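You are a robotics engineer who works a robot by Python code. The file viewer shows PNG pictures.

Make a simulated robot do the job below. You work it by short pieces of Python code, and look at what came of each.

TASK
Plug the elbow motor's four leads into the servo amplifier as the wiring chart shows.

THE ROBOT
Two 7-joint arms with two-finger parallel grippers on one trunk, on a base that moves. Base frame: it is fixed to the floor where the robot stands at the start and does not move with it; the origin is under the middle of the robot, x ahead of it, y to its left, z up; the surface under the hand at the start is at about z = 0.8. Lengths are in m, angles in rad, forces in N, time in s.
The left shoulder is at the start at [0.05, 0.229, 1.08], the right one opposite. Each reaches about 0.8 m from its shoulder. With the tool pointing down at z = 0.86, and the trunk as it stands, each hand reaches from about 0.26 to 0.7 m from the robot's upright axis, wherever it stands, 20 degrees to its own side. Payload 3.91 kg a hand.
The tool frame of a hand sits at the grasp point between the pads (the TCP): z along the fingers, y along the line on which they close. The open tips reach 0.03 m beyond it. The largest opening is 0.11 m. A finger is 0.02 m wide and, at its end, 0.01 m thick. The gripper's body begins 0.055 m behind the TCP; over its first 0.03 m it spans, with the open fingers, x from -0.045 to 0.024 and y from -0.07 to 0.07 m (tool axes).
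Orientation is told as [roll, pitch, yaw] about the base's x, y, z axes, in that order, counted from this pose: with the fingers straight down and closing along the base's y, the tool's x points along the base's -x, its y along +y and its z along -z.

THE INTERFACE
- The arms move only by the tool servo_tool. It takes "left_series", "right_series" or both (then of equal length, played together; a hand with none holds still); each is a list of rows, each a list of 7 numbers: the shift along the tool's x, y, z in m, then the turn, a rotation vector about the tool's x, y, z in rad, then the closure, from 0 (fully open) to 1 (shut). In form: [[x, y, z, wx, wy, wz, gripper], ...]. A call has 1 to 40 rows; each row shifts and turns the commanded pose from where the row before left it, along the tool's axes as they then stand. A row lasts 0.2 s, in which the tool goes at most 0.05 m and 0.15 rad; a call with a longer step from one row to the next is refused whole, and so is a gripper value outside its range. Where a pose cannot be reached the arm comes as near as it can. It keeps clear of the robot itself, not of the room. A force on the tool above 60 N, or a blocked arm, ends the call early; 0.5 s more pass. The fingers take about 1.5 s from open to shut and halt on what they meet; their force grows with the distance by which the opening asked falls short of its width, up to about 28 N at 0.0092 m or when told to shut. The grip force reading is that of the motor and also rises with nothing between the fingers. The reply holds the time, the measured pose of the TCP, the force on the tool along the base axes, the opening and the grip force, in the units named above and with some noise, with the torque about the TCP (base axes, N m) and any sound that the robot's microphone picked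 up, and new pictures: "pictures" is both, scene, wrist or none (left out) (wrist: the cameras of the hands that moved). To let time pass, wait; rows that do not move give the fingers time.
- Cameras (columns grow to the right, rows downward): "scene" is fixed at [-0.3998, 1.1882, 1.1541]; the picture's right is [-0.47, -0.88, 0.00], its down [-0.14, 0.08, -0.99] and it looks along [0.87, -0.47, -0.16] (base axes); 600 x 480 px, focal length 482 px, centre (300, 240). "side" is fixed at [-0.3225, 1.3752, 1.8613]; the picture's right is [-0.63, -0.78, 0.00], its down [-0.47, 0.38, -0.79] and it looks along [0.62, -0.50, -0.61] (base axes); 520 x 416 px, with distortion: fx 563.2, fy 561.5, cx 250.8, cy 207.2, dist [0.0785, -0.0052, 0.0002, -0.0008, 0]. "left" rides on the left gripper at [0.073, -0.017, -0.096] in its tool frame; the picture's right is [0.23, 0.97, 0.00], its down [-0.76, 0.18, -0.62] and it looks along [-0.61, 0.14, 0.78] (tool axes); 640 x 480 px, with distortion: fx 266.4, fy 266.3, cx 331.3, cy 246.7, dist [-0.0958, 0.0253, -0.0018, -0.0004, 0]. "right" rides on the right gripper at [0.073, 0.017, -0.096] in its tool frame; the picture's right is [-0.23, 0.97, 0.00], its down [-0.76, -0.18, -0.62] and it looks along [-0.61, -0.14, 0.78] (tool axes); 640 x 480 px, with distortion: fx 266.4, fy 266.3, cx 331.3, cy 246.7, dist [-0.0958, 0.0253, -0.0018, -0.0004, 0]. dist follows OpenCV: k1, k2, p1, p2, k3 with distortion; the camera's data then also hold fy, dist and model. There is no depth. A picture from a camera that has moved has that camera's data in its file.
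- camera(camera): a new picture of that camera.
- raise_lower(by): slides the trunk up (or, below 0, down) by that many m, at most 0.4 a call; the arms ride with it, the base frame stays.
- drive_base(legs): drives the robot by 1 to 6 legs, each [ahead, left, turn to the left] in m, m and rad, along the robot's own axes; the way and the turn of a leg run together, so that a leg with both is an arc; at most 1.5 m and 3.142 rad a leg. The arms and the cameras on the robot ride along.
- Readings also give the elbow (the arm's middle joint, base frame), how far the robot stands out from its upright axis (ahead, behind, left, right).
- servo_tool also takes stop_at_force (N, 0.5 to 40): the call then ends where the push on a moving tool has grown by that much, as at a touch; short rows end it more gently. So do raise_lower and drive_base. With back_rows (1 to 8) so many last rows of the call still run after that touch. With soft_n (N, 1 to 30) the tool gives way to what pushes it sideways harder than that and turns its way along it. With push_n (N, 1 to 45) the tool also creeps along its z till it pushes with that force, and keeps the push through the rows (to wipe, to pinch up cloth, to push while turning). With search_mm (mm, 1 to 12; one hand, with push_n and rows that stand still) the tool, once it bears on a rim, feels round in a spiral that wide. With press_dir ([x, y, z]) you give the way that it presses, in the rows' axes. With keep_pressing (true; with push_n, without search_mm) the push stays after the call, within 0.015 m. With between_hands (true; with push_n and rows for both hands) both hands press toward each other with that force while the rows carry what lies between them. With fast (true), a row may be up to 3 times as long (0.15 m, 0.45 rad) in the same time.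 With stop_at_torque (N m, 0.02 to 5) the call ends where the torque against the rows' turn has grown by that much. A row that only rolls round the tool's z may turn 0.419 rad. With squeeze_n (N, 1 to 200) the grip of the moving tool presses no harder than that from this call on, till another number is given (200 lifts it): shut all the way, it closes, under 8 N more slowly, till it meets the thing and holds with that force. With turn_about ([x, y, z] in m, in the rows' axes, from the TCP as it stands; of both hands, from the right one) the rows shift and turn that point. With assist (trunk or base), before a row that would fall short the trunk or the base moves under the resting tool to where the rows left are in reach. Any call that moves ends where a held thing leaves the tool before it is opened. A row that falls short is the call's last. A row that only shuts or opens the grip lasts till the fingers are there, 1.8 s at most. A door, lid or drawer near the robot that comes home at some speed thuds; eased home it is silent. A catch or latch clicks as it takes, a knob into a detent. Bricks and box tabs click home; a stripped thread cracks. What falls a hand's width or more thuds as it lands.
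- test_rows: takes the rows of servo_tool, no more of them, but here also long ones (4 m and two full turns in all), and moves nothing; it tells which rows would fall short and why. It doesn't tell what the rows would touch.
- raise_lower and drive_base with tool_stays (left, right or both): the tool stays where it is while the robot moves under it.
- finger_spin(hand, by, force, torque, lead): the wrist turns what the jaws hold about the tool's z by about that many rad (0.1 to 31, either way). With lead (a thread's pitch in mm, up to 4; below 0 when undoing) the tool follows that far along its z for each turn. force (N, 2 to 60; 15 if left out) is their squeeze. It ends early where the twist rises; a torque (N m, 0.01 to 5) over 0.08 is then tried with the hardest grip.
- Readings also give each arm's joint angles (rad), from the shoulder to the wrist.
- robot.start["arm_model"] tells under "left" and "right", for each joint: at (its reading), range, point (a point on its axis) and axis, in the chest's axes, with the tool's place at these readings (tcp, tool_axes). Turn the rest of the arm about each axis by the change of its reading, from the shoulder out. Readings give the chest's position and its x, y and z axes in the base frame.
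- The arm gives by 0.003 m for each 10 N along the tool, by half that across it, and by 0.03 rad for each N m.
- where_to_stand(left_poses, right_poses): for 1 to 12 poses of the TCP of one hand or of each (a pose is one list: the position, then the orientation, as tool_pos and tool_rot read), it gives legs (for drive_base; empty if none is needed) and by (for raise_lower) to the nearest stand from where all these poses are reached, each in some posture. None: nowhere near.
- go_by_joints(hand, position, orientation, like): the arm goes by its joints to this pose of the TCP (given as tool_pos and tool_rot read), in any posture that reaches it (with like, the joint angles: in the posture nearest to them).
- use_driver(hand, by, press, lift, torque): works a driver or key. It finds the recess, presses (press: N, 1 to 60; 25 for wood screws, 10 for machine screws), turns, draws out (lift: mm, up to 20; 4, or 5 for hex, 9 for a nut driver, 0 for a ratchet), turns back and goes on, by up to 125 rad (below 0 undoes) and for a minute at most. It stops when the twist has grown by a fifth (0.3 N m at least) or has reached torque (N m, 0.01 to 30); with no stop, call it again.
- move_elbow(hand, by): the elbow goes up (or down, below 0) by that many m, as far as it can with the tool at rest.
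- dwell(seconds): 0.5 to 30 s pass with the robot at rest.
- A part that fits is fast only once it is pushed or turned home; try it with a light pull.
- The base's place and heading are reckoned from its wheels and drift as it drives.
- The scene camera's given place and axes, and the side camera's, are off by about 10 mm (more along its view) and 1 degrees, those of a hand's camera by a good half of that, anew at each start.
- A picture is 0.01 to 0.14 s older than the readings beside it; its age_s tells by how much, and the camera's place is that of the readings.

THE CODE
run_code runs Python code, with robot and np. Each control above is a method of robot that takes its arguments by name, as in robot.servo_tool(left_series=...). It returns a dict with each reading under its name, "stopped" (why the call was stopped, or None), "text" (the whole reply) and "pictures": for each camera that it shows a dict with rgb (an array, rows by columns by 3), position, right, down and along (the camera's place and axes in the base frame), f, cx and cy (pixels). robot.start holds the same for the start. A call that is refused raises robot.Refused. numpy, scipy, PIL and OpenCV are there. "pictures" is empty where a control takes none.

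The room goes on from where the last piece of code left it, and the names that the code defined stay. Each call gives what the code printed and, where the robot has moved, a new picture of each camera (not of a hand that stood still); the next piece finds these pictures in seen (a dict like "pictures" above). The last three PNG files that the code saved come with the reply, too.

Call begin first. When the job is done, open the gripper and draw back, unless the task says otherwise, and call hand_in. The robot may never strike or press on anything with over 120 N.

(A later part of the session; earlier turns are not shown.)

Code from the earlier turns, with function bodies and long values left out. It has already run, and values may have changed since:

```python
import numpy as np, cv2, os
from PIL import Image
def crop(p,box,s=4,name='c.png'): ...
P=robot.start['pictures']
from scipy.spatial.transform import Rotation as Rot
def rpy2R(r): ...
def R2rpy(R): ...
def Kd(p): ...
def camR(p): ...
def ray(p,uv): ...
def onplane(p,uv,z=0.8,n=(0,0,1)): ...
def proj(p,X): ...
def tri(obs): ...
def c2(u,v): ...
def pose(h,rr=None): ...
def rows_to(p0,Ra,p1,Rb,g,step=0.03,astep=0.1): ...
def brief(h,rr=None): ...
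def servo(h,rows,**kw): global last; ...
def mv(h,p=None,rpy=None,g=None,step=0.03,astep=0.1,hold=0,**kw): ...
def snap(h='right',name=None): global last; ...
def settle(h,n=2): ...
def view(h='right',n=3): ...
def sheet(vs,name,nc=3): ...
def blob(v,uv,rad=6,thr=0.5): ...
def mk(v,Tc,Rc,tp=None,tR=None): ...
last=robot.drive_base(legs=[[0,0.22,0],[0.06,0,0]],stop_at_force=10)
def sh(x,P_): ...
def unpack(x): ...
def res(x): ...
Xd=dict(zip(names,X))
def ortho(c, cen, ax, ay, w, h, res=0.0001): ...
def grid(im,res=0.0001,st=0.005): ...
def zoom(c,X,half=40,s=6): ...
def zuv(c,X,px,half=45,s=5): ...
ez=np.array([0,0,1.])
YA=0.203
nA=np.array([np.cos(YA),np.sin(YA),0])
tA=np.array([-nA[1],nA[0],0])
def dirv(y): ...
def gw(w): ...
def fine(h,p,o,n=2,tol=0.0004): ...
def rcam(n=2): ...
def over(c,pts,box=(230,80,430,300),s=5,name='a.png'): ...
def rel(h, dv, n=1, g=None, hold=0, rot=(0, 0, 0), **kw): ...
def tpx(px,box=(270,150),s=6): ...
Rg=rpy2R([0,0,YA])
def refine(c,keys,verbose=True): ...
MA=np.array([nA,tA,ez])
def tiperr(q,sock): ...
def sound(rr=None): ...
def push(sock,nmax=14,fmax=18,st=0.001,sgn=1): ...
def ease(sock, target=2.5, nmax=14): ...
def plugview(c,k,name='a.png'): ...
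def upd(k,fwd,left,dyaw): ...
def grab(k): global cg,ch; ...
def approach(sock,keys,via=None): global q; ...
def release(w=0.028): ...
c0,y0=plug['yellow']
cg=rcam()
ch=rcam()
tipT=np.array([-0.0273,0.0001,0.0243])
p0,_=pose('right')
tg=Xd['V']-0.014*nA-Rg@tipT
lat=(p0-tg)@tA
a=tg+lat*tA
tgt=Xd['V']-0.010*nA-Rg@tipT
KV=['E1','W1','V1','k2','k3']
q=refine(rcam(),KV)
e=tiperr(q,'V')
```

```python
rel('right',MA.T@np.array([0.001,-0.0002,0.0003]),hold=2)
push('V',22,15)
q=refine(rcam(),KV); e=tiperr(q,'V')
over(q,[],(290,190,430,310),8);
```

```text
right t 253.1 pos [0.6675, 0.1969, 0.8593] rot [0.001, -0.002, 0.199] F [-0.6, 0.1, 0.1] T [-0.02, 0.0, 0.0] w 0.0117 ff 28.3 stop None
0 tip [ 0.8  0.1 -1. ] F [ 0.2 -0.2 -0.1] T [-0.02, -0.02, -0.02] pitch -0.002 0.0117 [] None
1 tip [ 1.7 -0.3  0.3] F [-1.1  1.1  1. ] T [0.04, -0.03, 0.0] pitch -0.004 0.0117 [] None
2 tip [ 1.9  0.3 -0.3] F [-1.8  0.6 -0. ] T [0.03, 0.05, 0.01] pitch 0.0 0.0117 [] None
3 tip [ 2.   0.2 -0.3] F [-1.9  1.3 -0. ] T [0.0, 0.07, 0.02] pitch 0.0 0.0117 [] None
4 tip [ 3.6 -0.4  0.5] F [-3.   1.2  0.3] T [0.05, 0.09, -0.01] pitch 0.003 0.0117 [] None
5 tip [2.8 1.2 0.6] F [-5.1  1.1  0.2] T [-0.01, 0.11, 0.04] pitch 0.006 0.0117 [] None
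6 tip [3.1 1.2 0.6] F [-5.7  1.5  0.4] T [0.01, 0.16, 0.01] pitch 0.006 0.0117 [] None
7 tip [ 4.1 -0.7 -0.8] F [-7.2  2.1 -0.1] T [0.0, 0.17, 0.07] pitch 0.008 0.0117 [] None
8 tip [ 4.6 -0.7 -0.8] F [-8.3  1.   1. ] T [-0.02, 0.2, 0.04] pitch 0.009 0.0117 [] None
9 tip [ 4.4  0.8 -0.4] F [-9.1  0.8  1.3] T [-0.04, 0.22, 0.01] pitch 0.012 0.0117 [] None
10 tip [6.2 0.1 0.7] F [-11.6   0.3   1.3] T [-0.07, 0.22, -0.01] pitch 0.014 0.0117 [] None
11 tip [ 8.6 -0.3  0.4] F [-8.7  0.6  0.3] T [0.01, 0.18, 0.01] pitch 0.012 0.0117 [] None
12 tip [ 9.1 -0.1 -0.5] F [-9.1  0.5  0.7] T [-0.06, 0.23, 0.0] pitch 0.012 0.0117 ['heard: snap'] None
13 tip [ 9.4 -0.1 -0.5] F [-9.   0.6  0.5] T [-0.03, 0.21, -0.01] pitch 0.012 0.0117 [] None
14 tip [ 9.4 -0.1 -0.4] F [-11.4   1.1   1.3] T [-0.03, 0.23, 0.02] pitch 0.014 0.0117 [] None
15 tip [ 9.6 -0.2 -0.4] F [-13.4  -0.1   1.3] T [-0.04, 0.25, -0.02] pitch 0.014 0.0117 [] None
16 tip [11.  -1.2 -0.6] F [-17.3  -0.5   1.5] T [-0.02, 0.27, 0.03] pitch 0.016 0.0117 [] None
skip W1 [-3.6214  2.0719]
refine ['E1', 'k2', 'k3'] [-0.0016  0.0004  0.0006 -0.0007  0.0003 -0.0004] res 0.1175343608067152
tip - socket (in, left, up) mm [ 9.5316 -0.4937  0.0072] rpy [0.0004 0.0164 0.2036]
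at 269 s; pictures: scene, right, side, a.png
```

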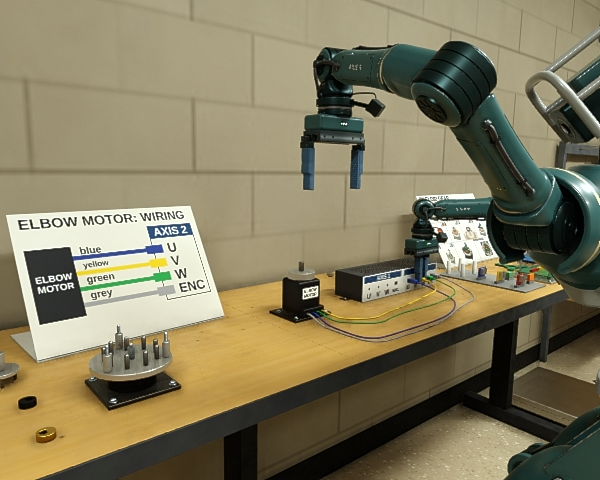

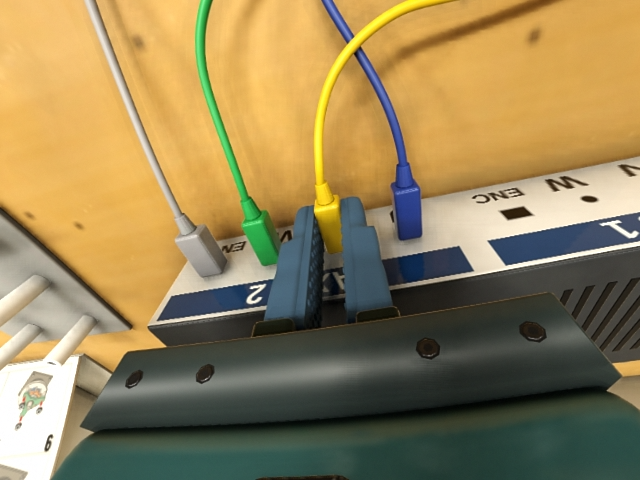

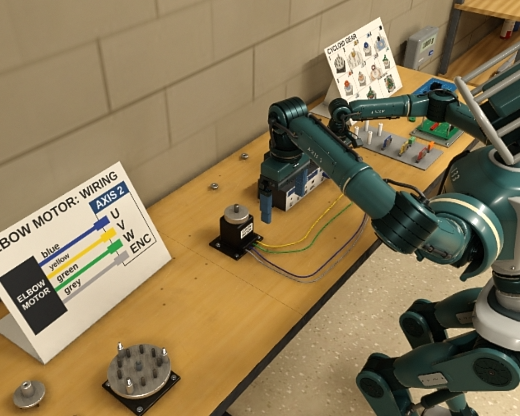

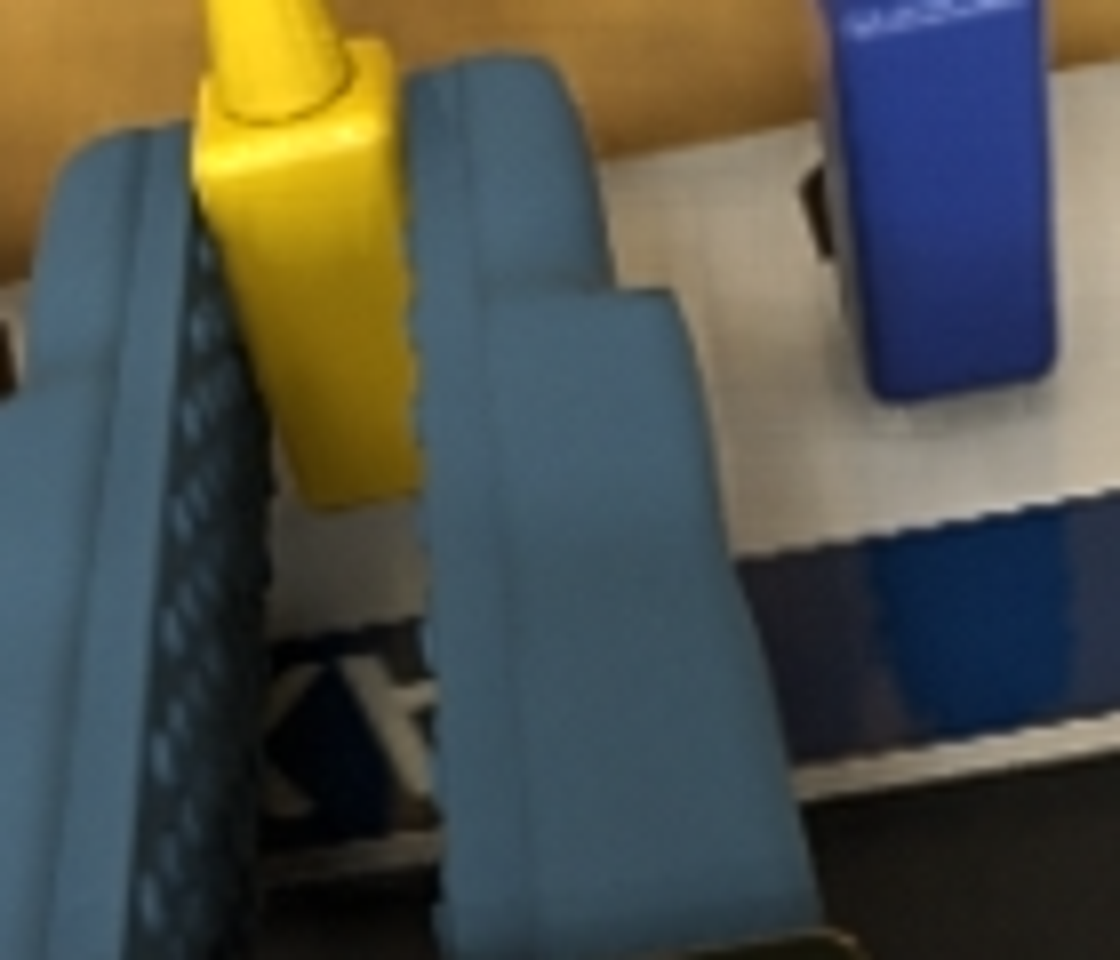

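```python
ease('V',2.0,12)
q=refine(rcam(),['E1','k2','k3']); e=tiperr(q,'V')
release(0.024)
rel('right',ez*0.03,n=2)
rel('right',[0,0,0],g=0.0,hold=2)
mid=(Xd['V']+Xd['W'])/2
a=mid+0.02*nA; a[2]=0.935
mv('right',a,[0,0.1,YA],hold=3,step=0.015)
q=rcam()
Image.fromarray(grid(ortho(q,mid+0.006*ez,-tA,nA,0.17,0.09))[350:]).save('a.png')
a=mid-0.075*nA; a[2]=0.92
mv('right',a,[0,-0.35,YA],hold=3,step=0.02)
q2=rcam(); Image.fromarray(q2['rgb'][::-1,::-1]).crop((120,130,520,400)).resize((1400,945),Image.BICUBIC).save('b.png')
```

```text
back 0 tip [11.  -1.1 -0.7] F [-15.7   0.6   1.5] []
 back 1 tip [10.9 -1.1 -0.6] F [-11.6  -1.    1.1] []
 back 2 tip [11.  -1.1 -0.6] F [-9.9  0.3  0.3] []
 back 3 tip [11.  -1.2 -0.5] F [-5.7  1.2  0.2] []
 back 4 tip [11.  -1.1 -0.6] F [-4.6  0.3  0.1] []
 back 5 tip [11.  -1.2 -0.5] F [-2.9  1.4  0. ] []
 back 6 tip [11.  -1.2 -0.6] F [ 1.4  2.1 -0.9] []
 back 7 tip [11.  -1.3 -0.5] F [ 3.7  1.2 -0.6] []
refine ['E1', 'k2', 'k3'] [-0.0015  0.0008  0.0005 -0.0002  0.0003 -0.0005] res 0.08217966011920907
tip - socket (in, left, up) mm [ 9.6902 -0.2587 -0.132 ] rpy [ 0.0019 -0.0027  0.2015]
right t 277.7 pos [0.6797, 0.1992, 0.8598] rot [0.001, 0.0, 0.2] F [-1.2, 0.6, 0.4] T [-0.01, 0.01, 0.02] w 0.0117 ff 28.4 stop None
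right t 278.9 pos [0.6797, 0.1992, 0.8598] rot [0.001, 0.0, 0.2] F [0.3, -0.5, 0.1] T [-0.01, 0.03, 0.0] w 0.024 ff 0.1 stop None
right t 280.1 pos [0.6765, 0.1988, 0.9016] rot [0.003, 0.0, 0.2] F [-0.6, -0.4, -0.7] T [0.0, 0.02, -0.01] w 0.024 ff 0.0 stop None
right t 281.0 pos [0.674, 0.1978, 0.9305] rot [0.003, 0.0, 0.2] F [0.6, 0.4, -0.3] T [0.0, -0.01, 0.01] w 0.024 ff 0.0 stop None
right t 282.7 pos [0.674, 0.1979, 0.9307] rot [0.003, 0.0, 0.2] F [-0.4, -0.4, -0.5] T [0.01, 0.02, 0.0] w 0.1094 ff 0.1 stop None
right t 284.2 pos [0.7199, 0.1888, 0.9356] rot [0.002, 0.101, 0.203] F [-0.2, -0.3, 0.3] T [0.0, -0.04, -0.02] w 0.1094 ff 0.1 stop None
right t 286.6 pos [0.6262, 0.1695, 0.92] rot [-0.007, -0.354, 0.208] F [0.1, 0.7, -0.1] T [0.01, 0.02, 0.01] w 0.1094 ff 0.1 stop None
at 287 s; pictures: scene, right, side, a.png, b.png
```

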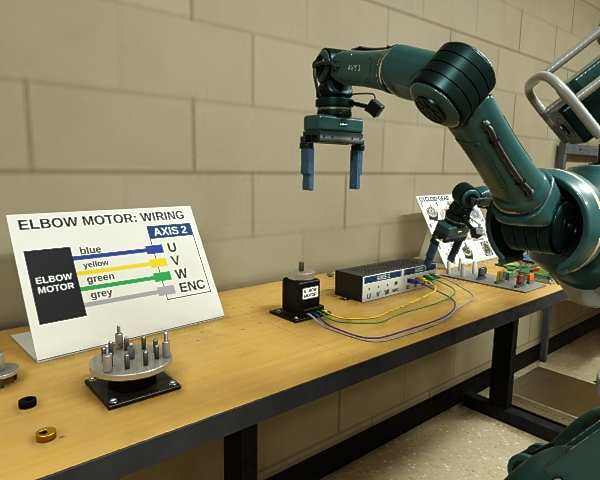

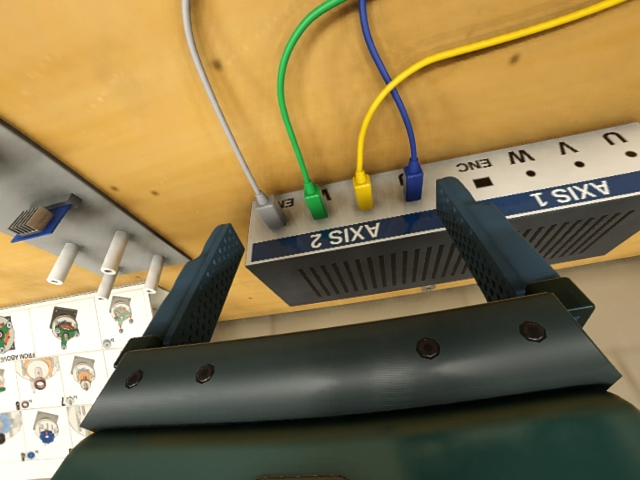

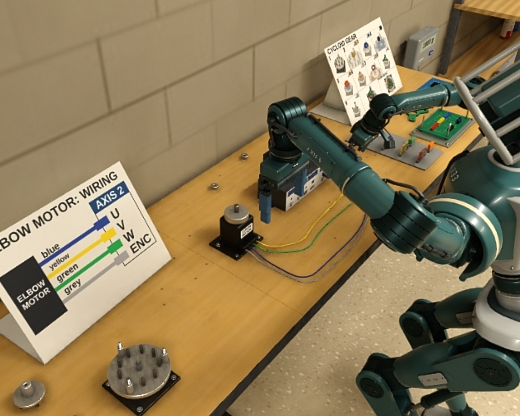

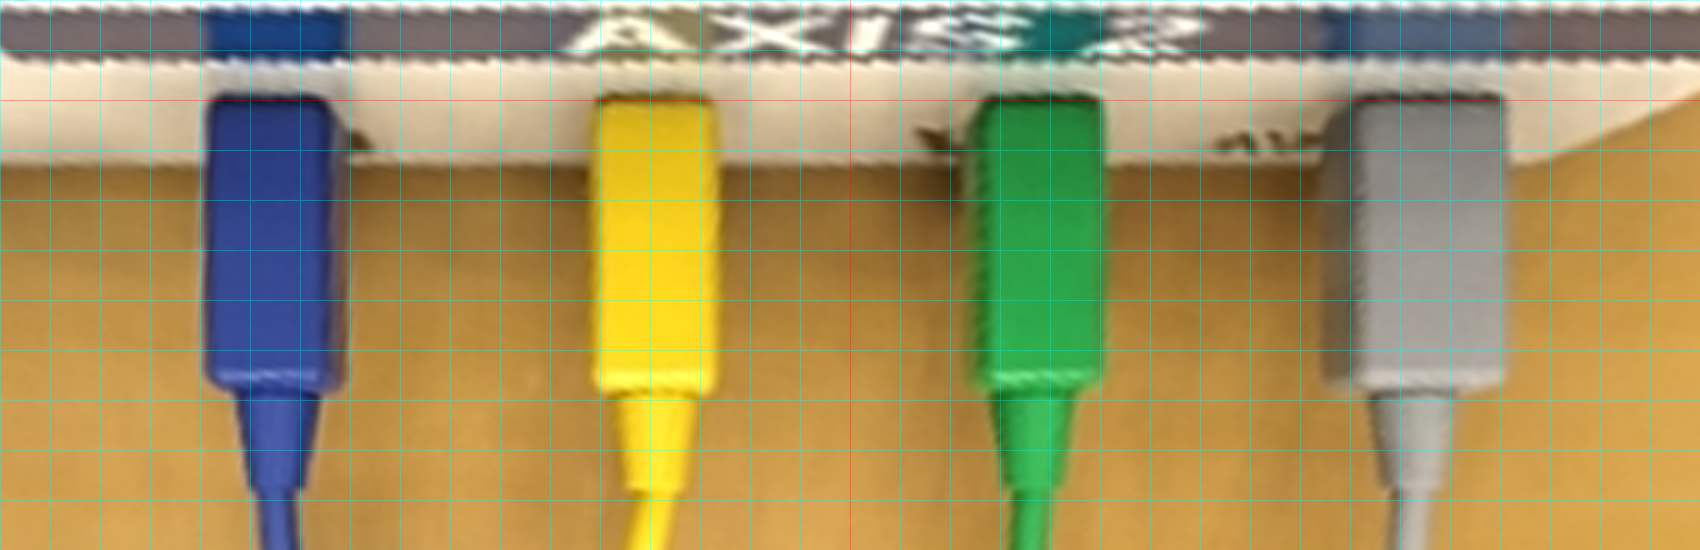

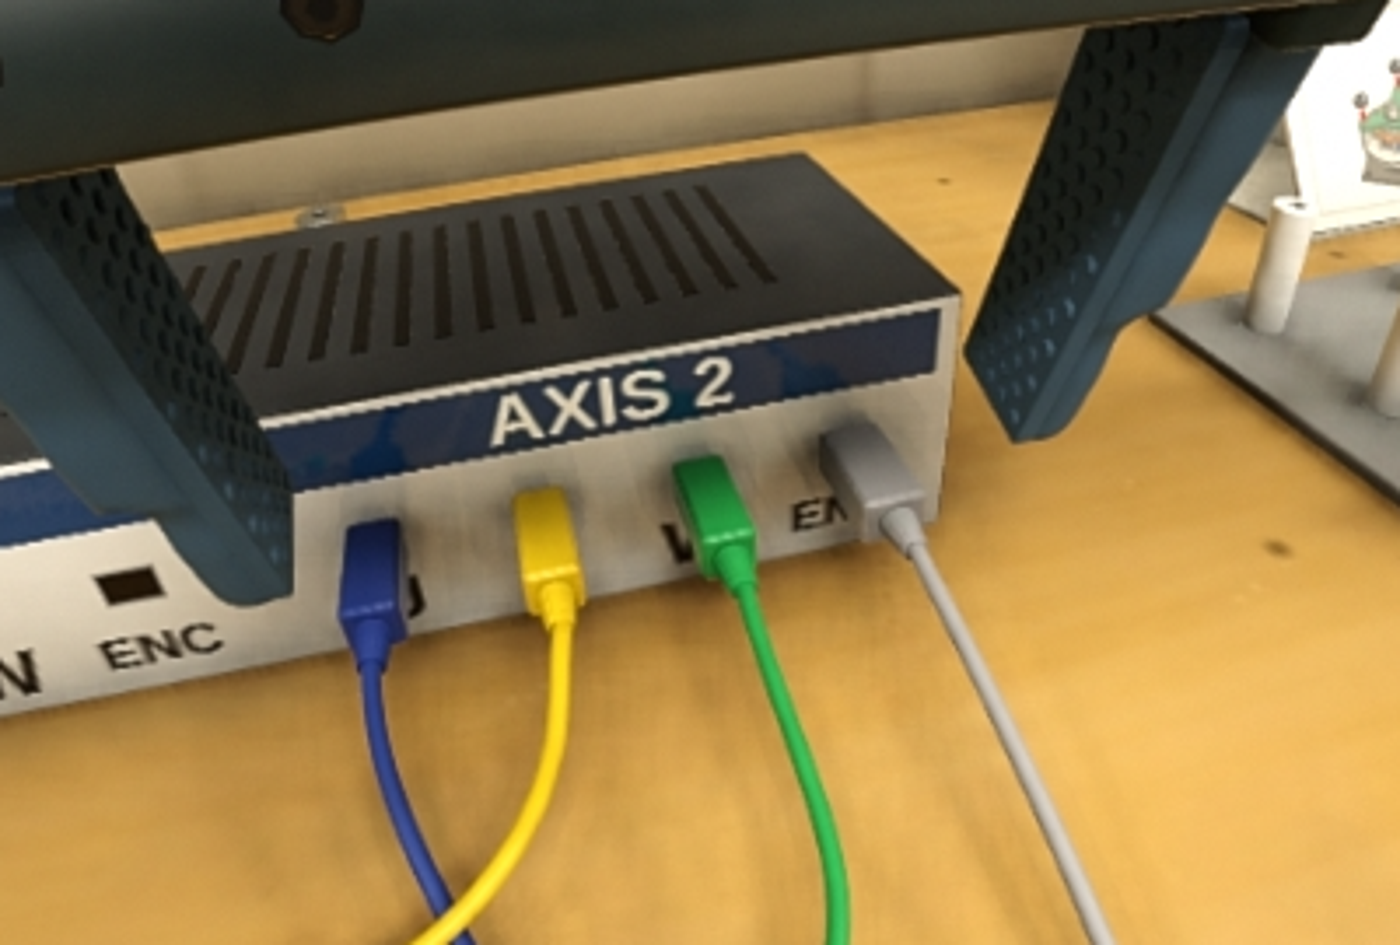

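```python
mv('right',[0.55,0.15,1.06],[0,0,YA],hold=2,step=0.025)
last=robot.dwell(seconds=4); print(sound(), last['left_grip_width'], last['right_grip_width'])
sc=snap('scene'); crop(sc,(0,195,240,370),4,'a.png')
a=Image.fromarray(P['scene']['rgb']).crop((250,180,600,360)); b=Image.fromarray(sc['rgb']).crop((250,180,600,360))
Image.fromarray(np.vstack([np.array(a),np.array(b)])).resize((1050,1080),Image.BICUBIC).save('b.png')
```

```text
right t 289.0 pos [0.5498, 0.1495, 1.0602] rot [0.001, 0.003, 0.206] F [-0.3, 0.0, 0.3] T [0.02, 0.0, 0.02] w 0.1094 ff 0.2 stop None
[] 0.1103 0.1094
at 293 s; pictures: scene, right, side, a.png, b.png
```

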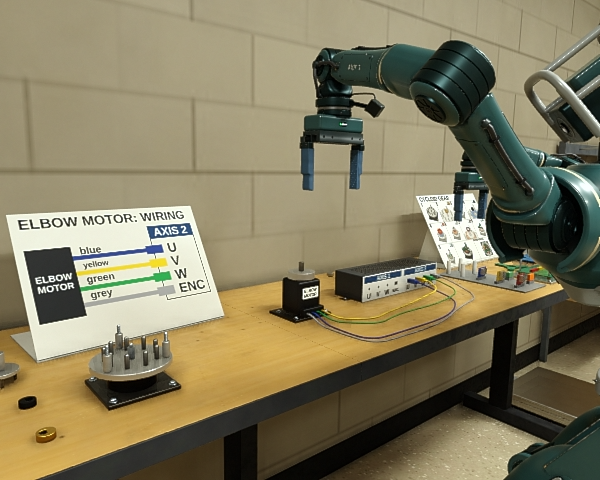

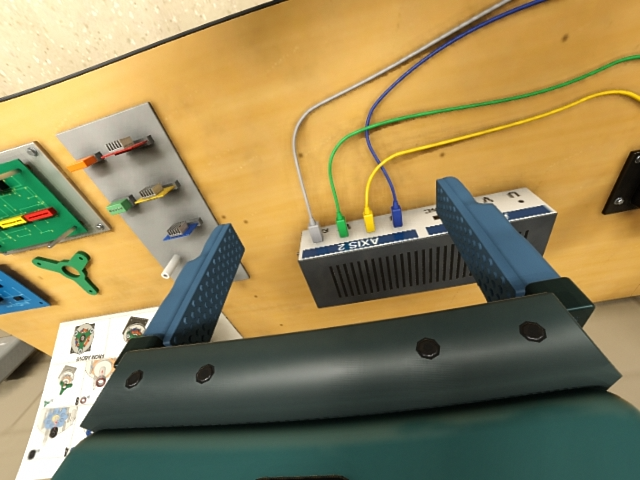

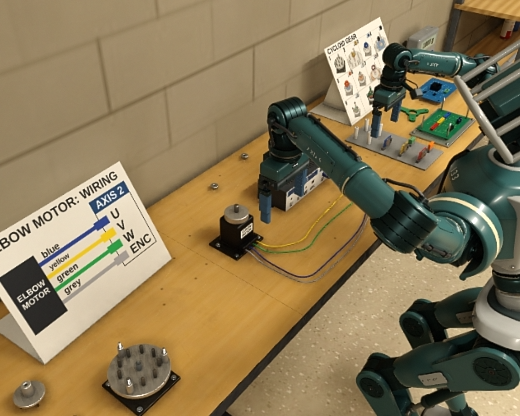

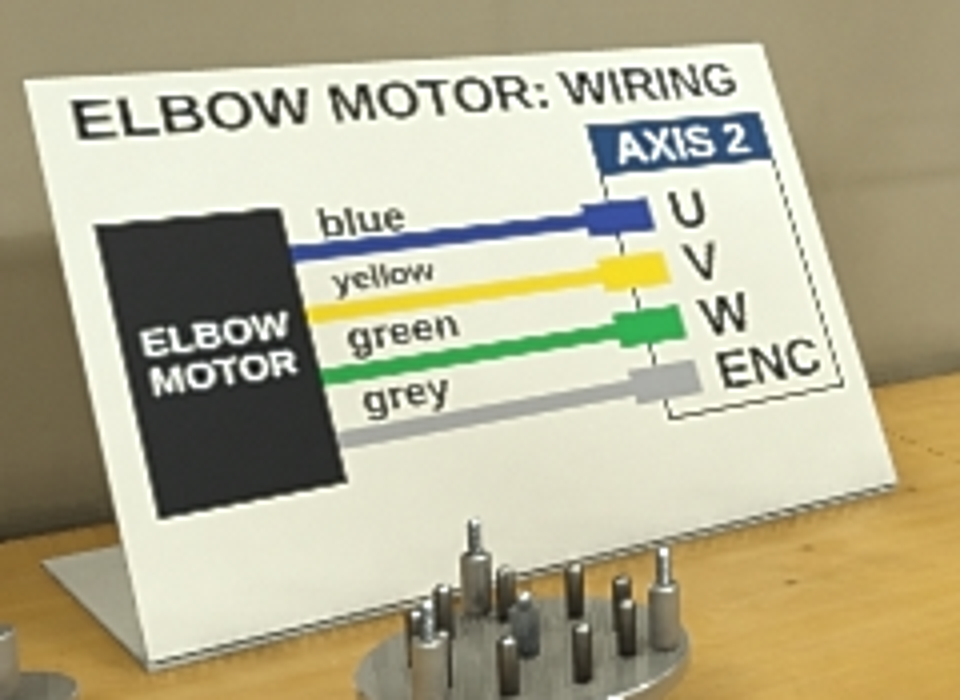

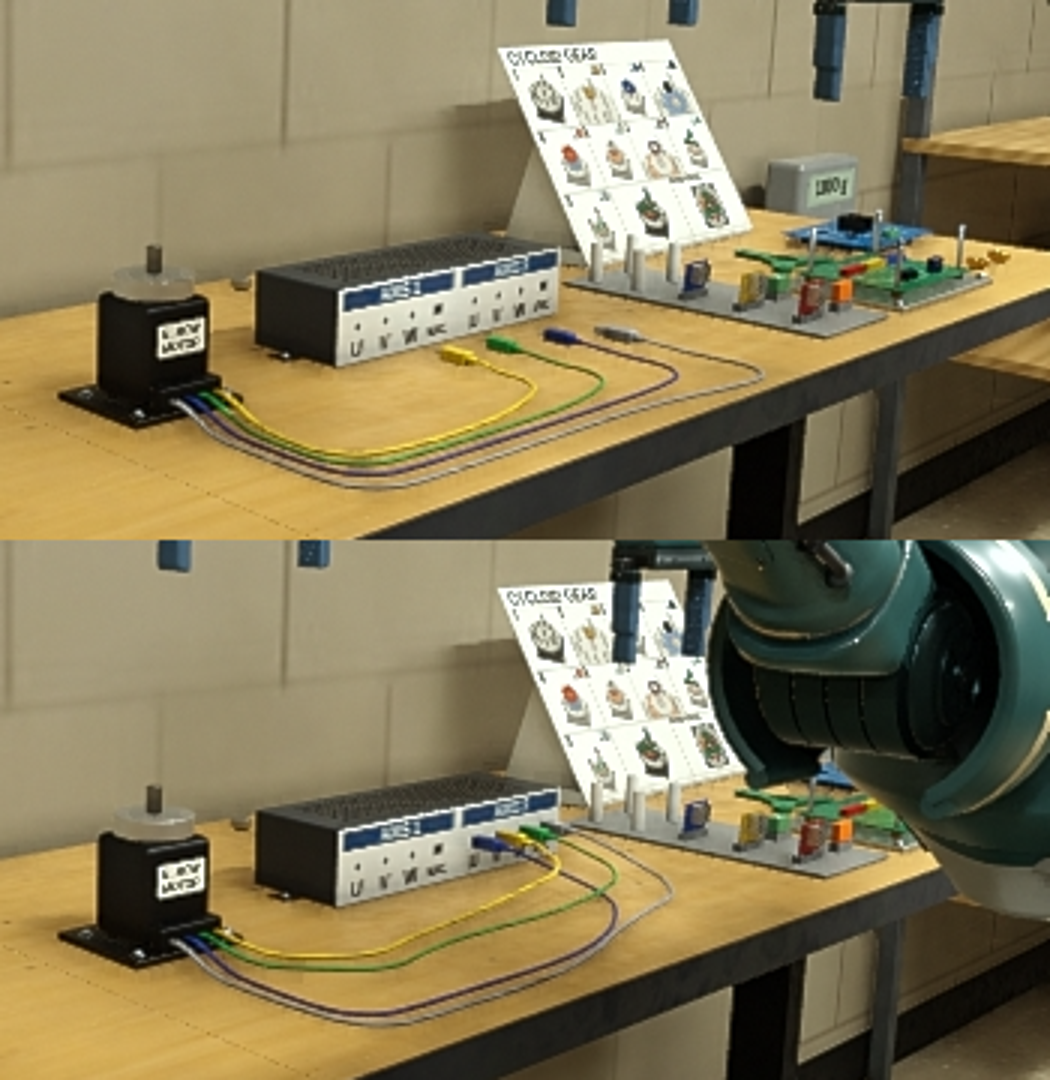

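Request:
hand_in()

```text
Handed in.
```

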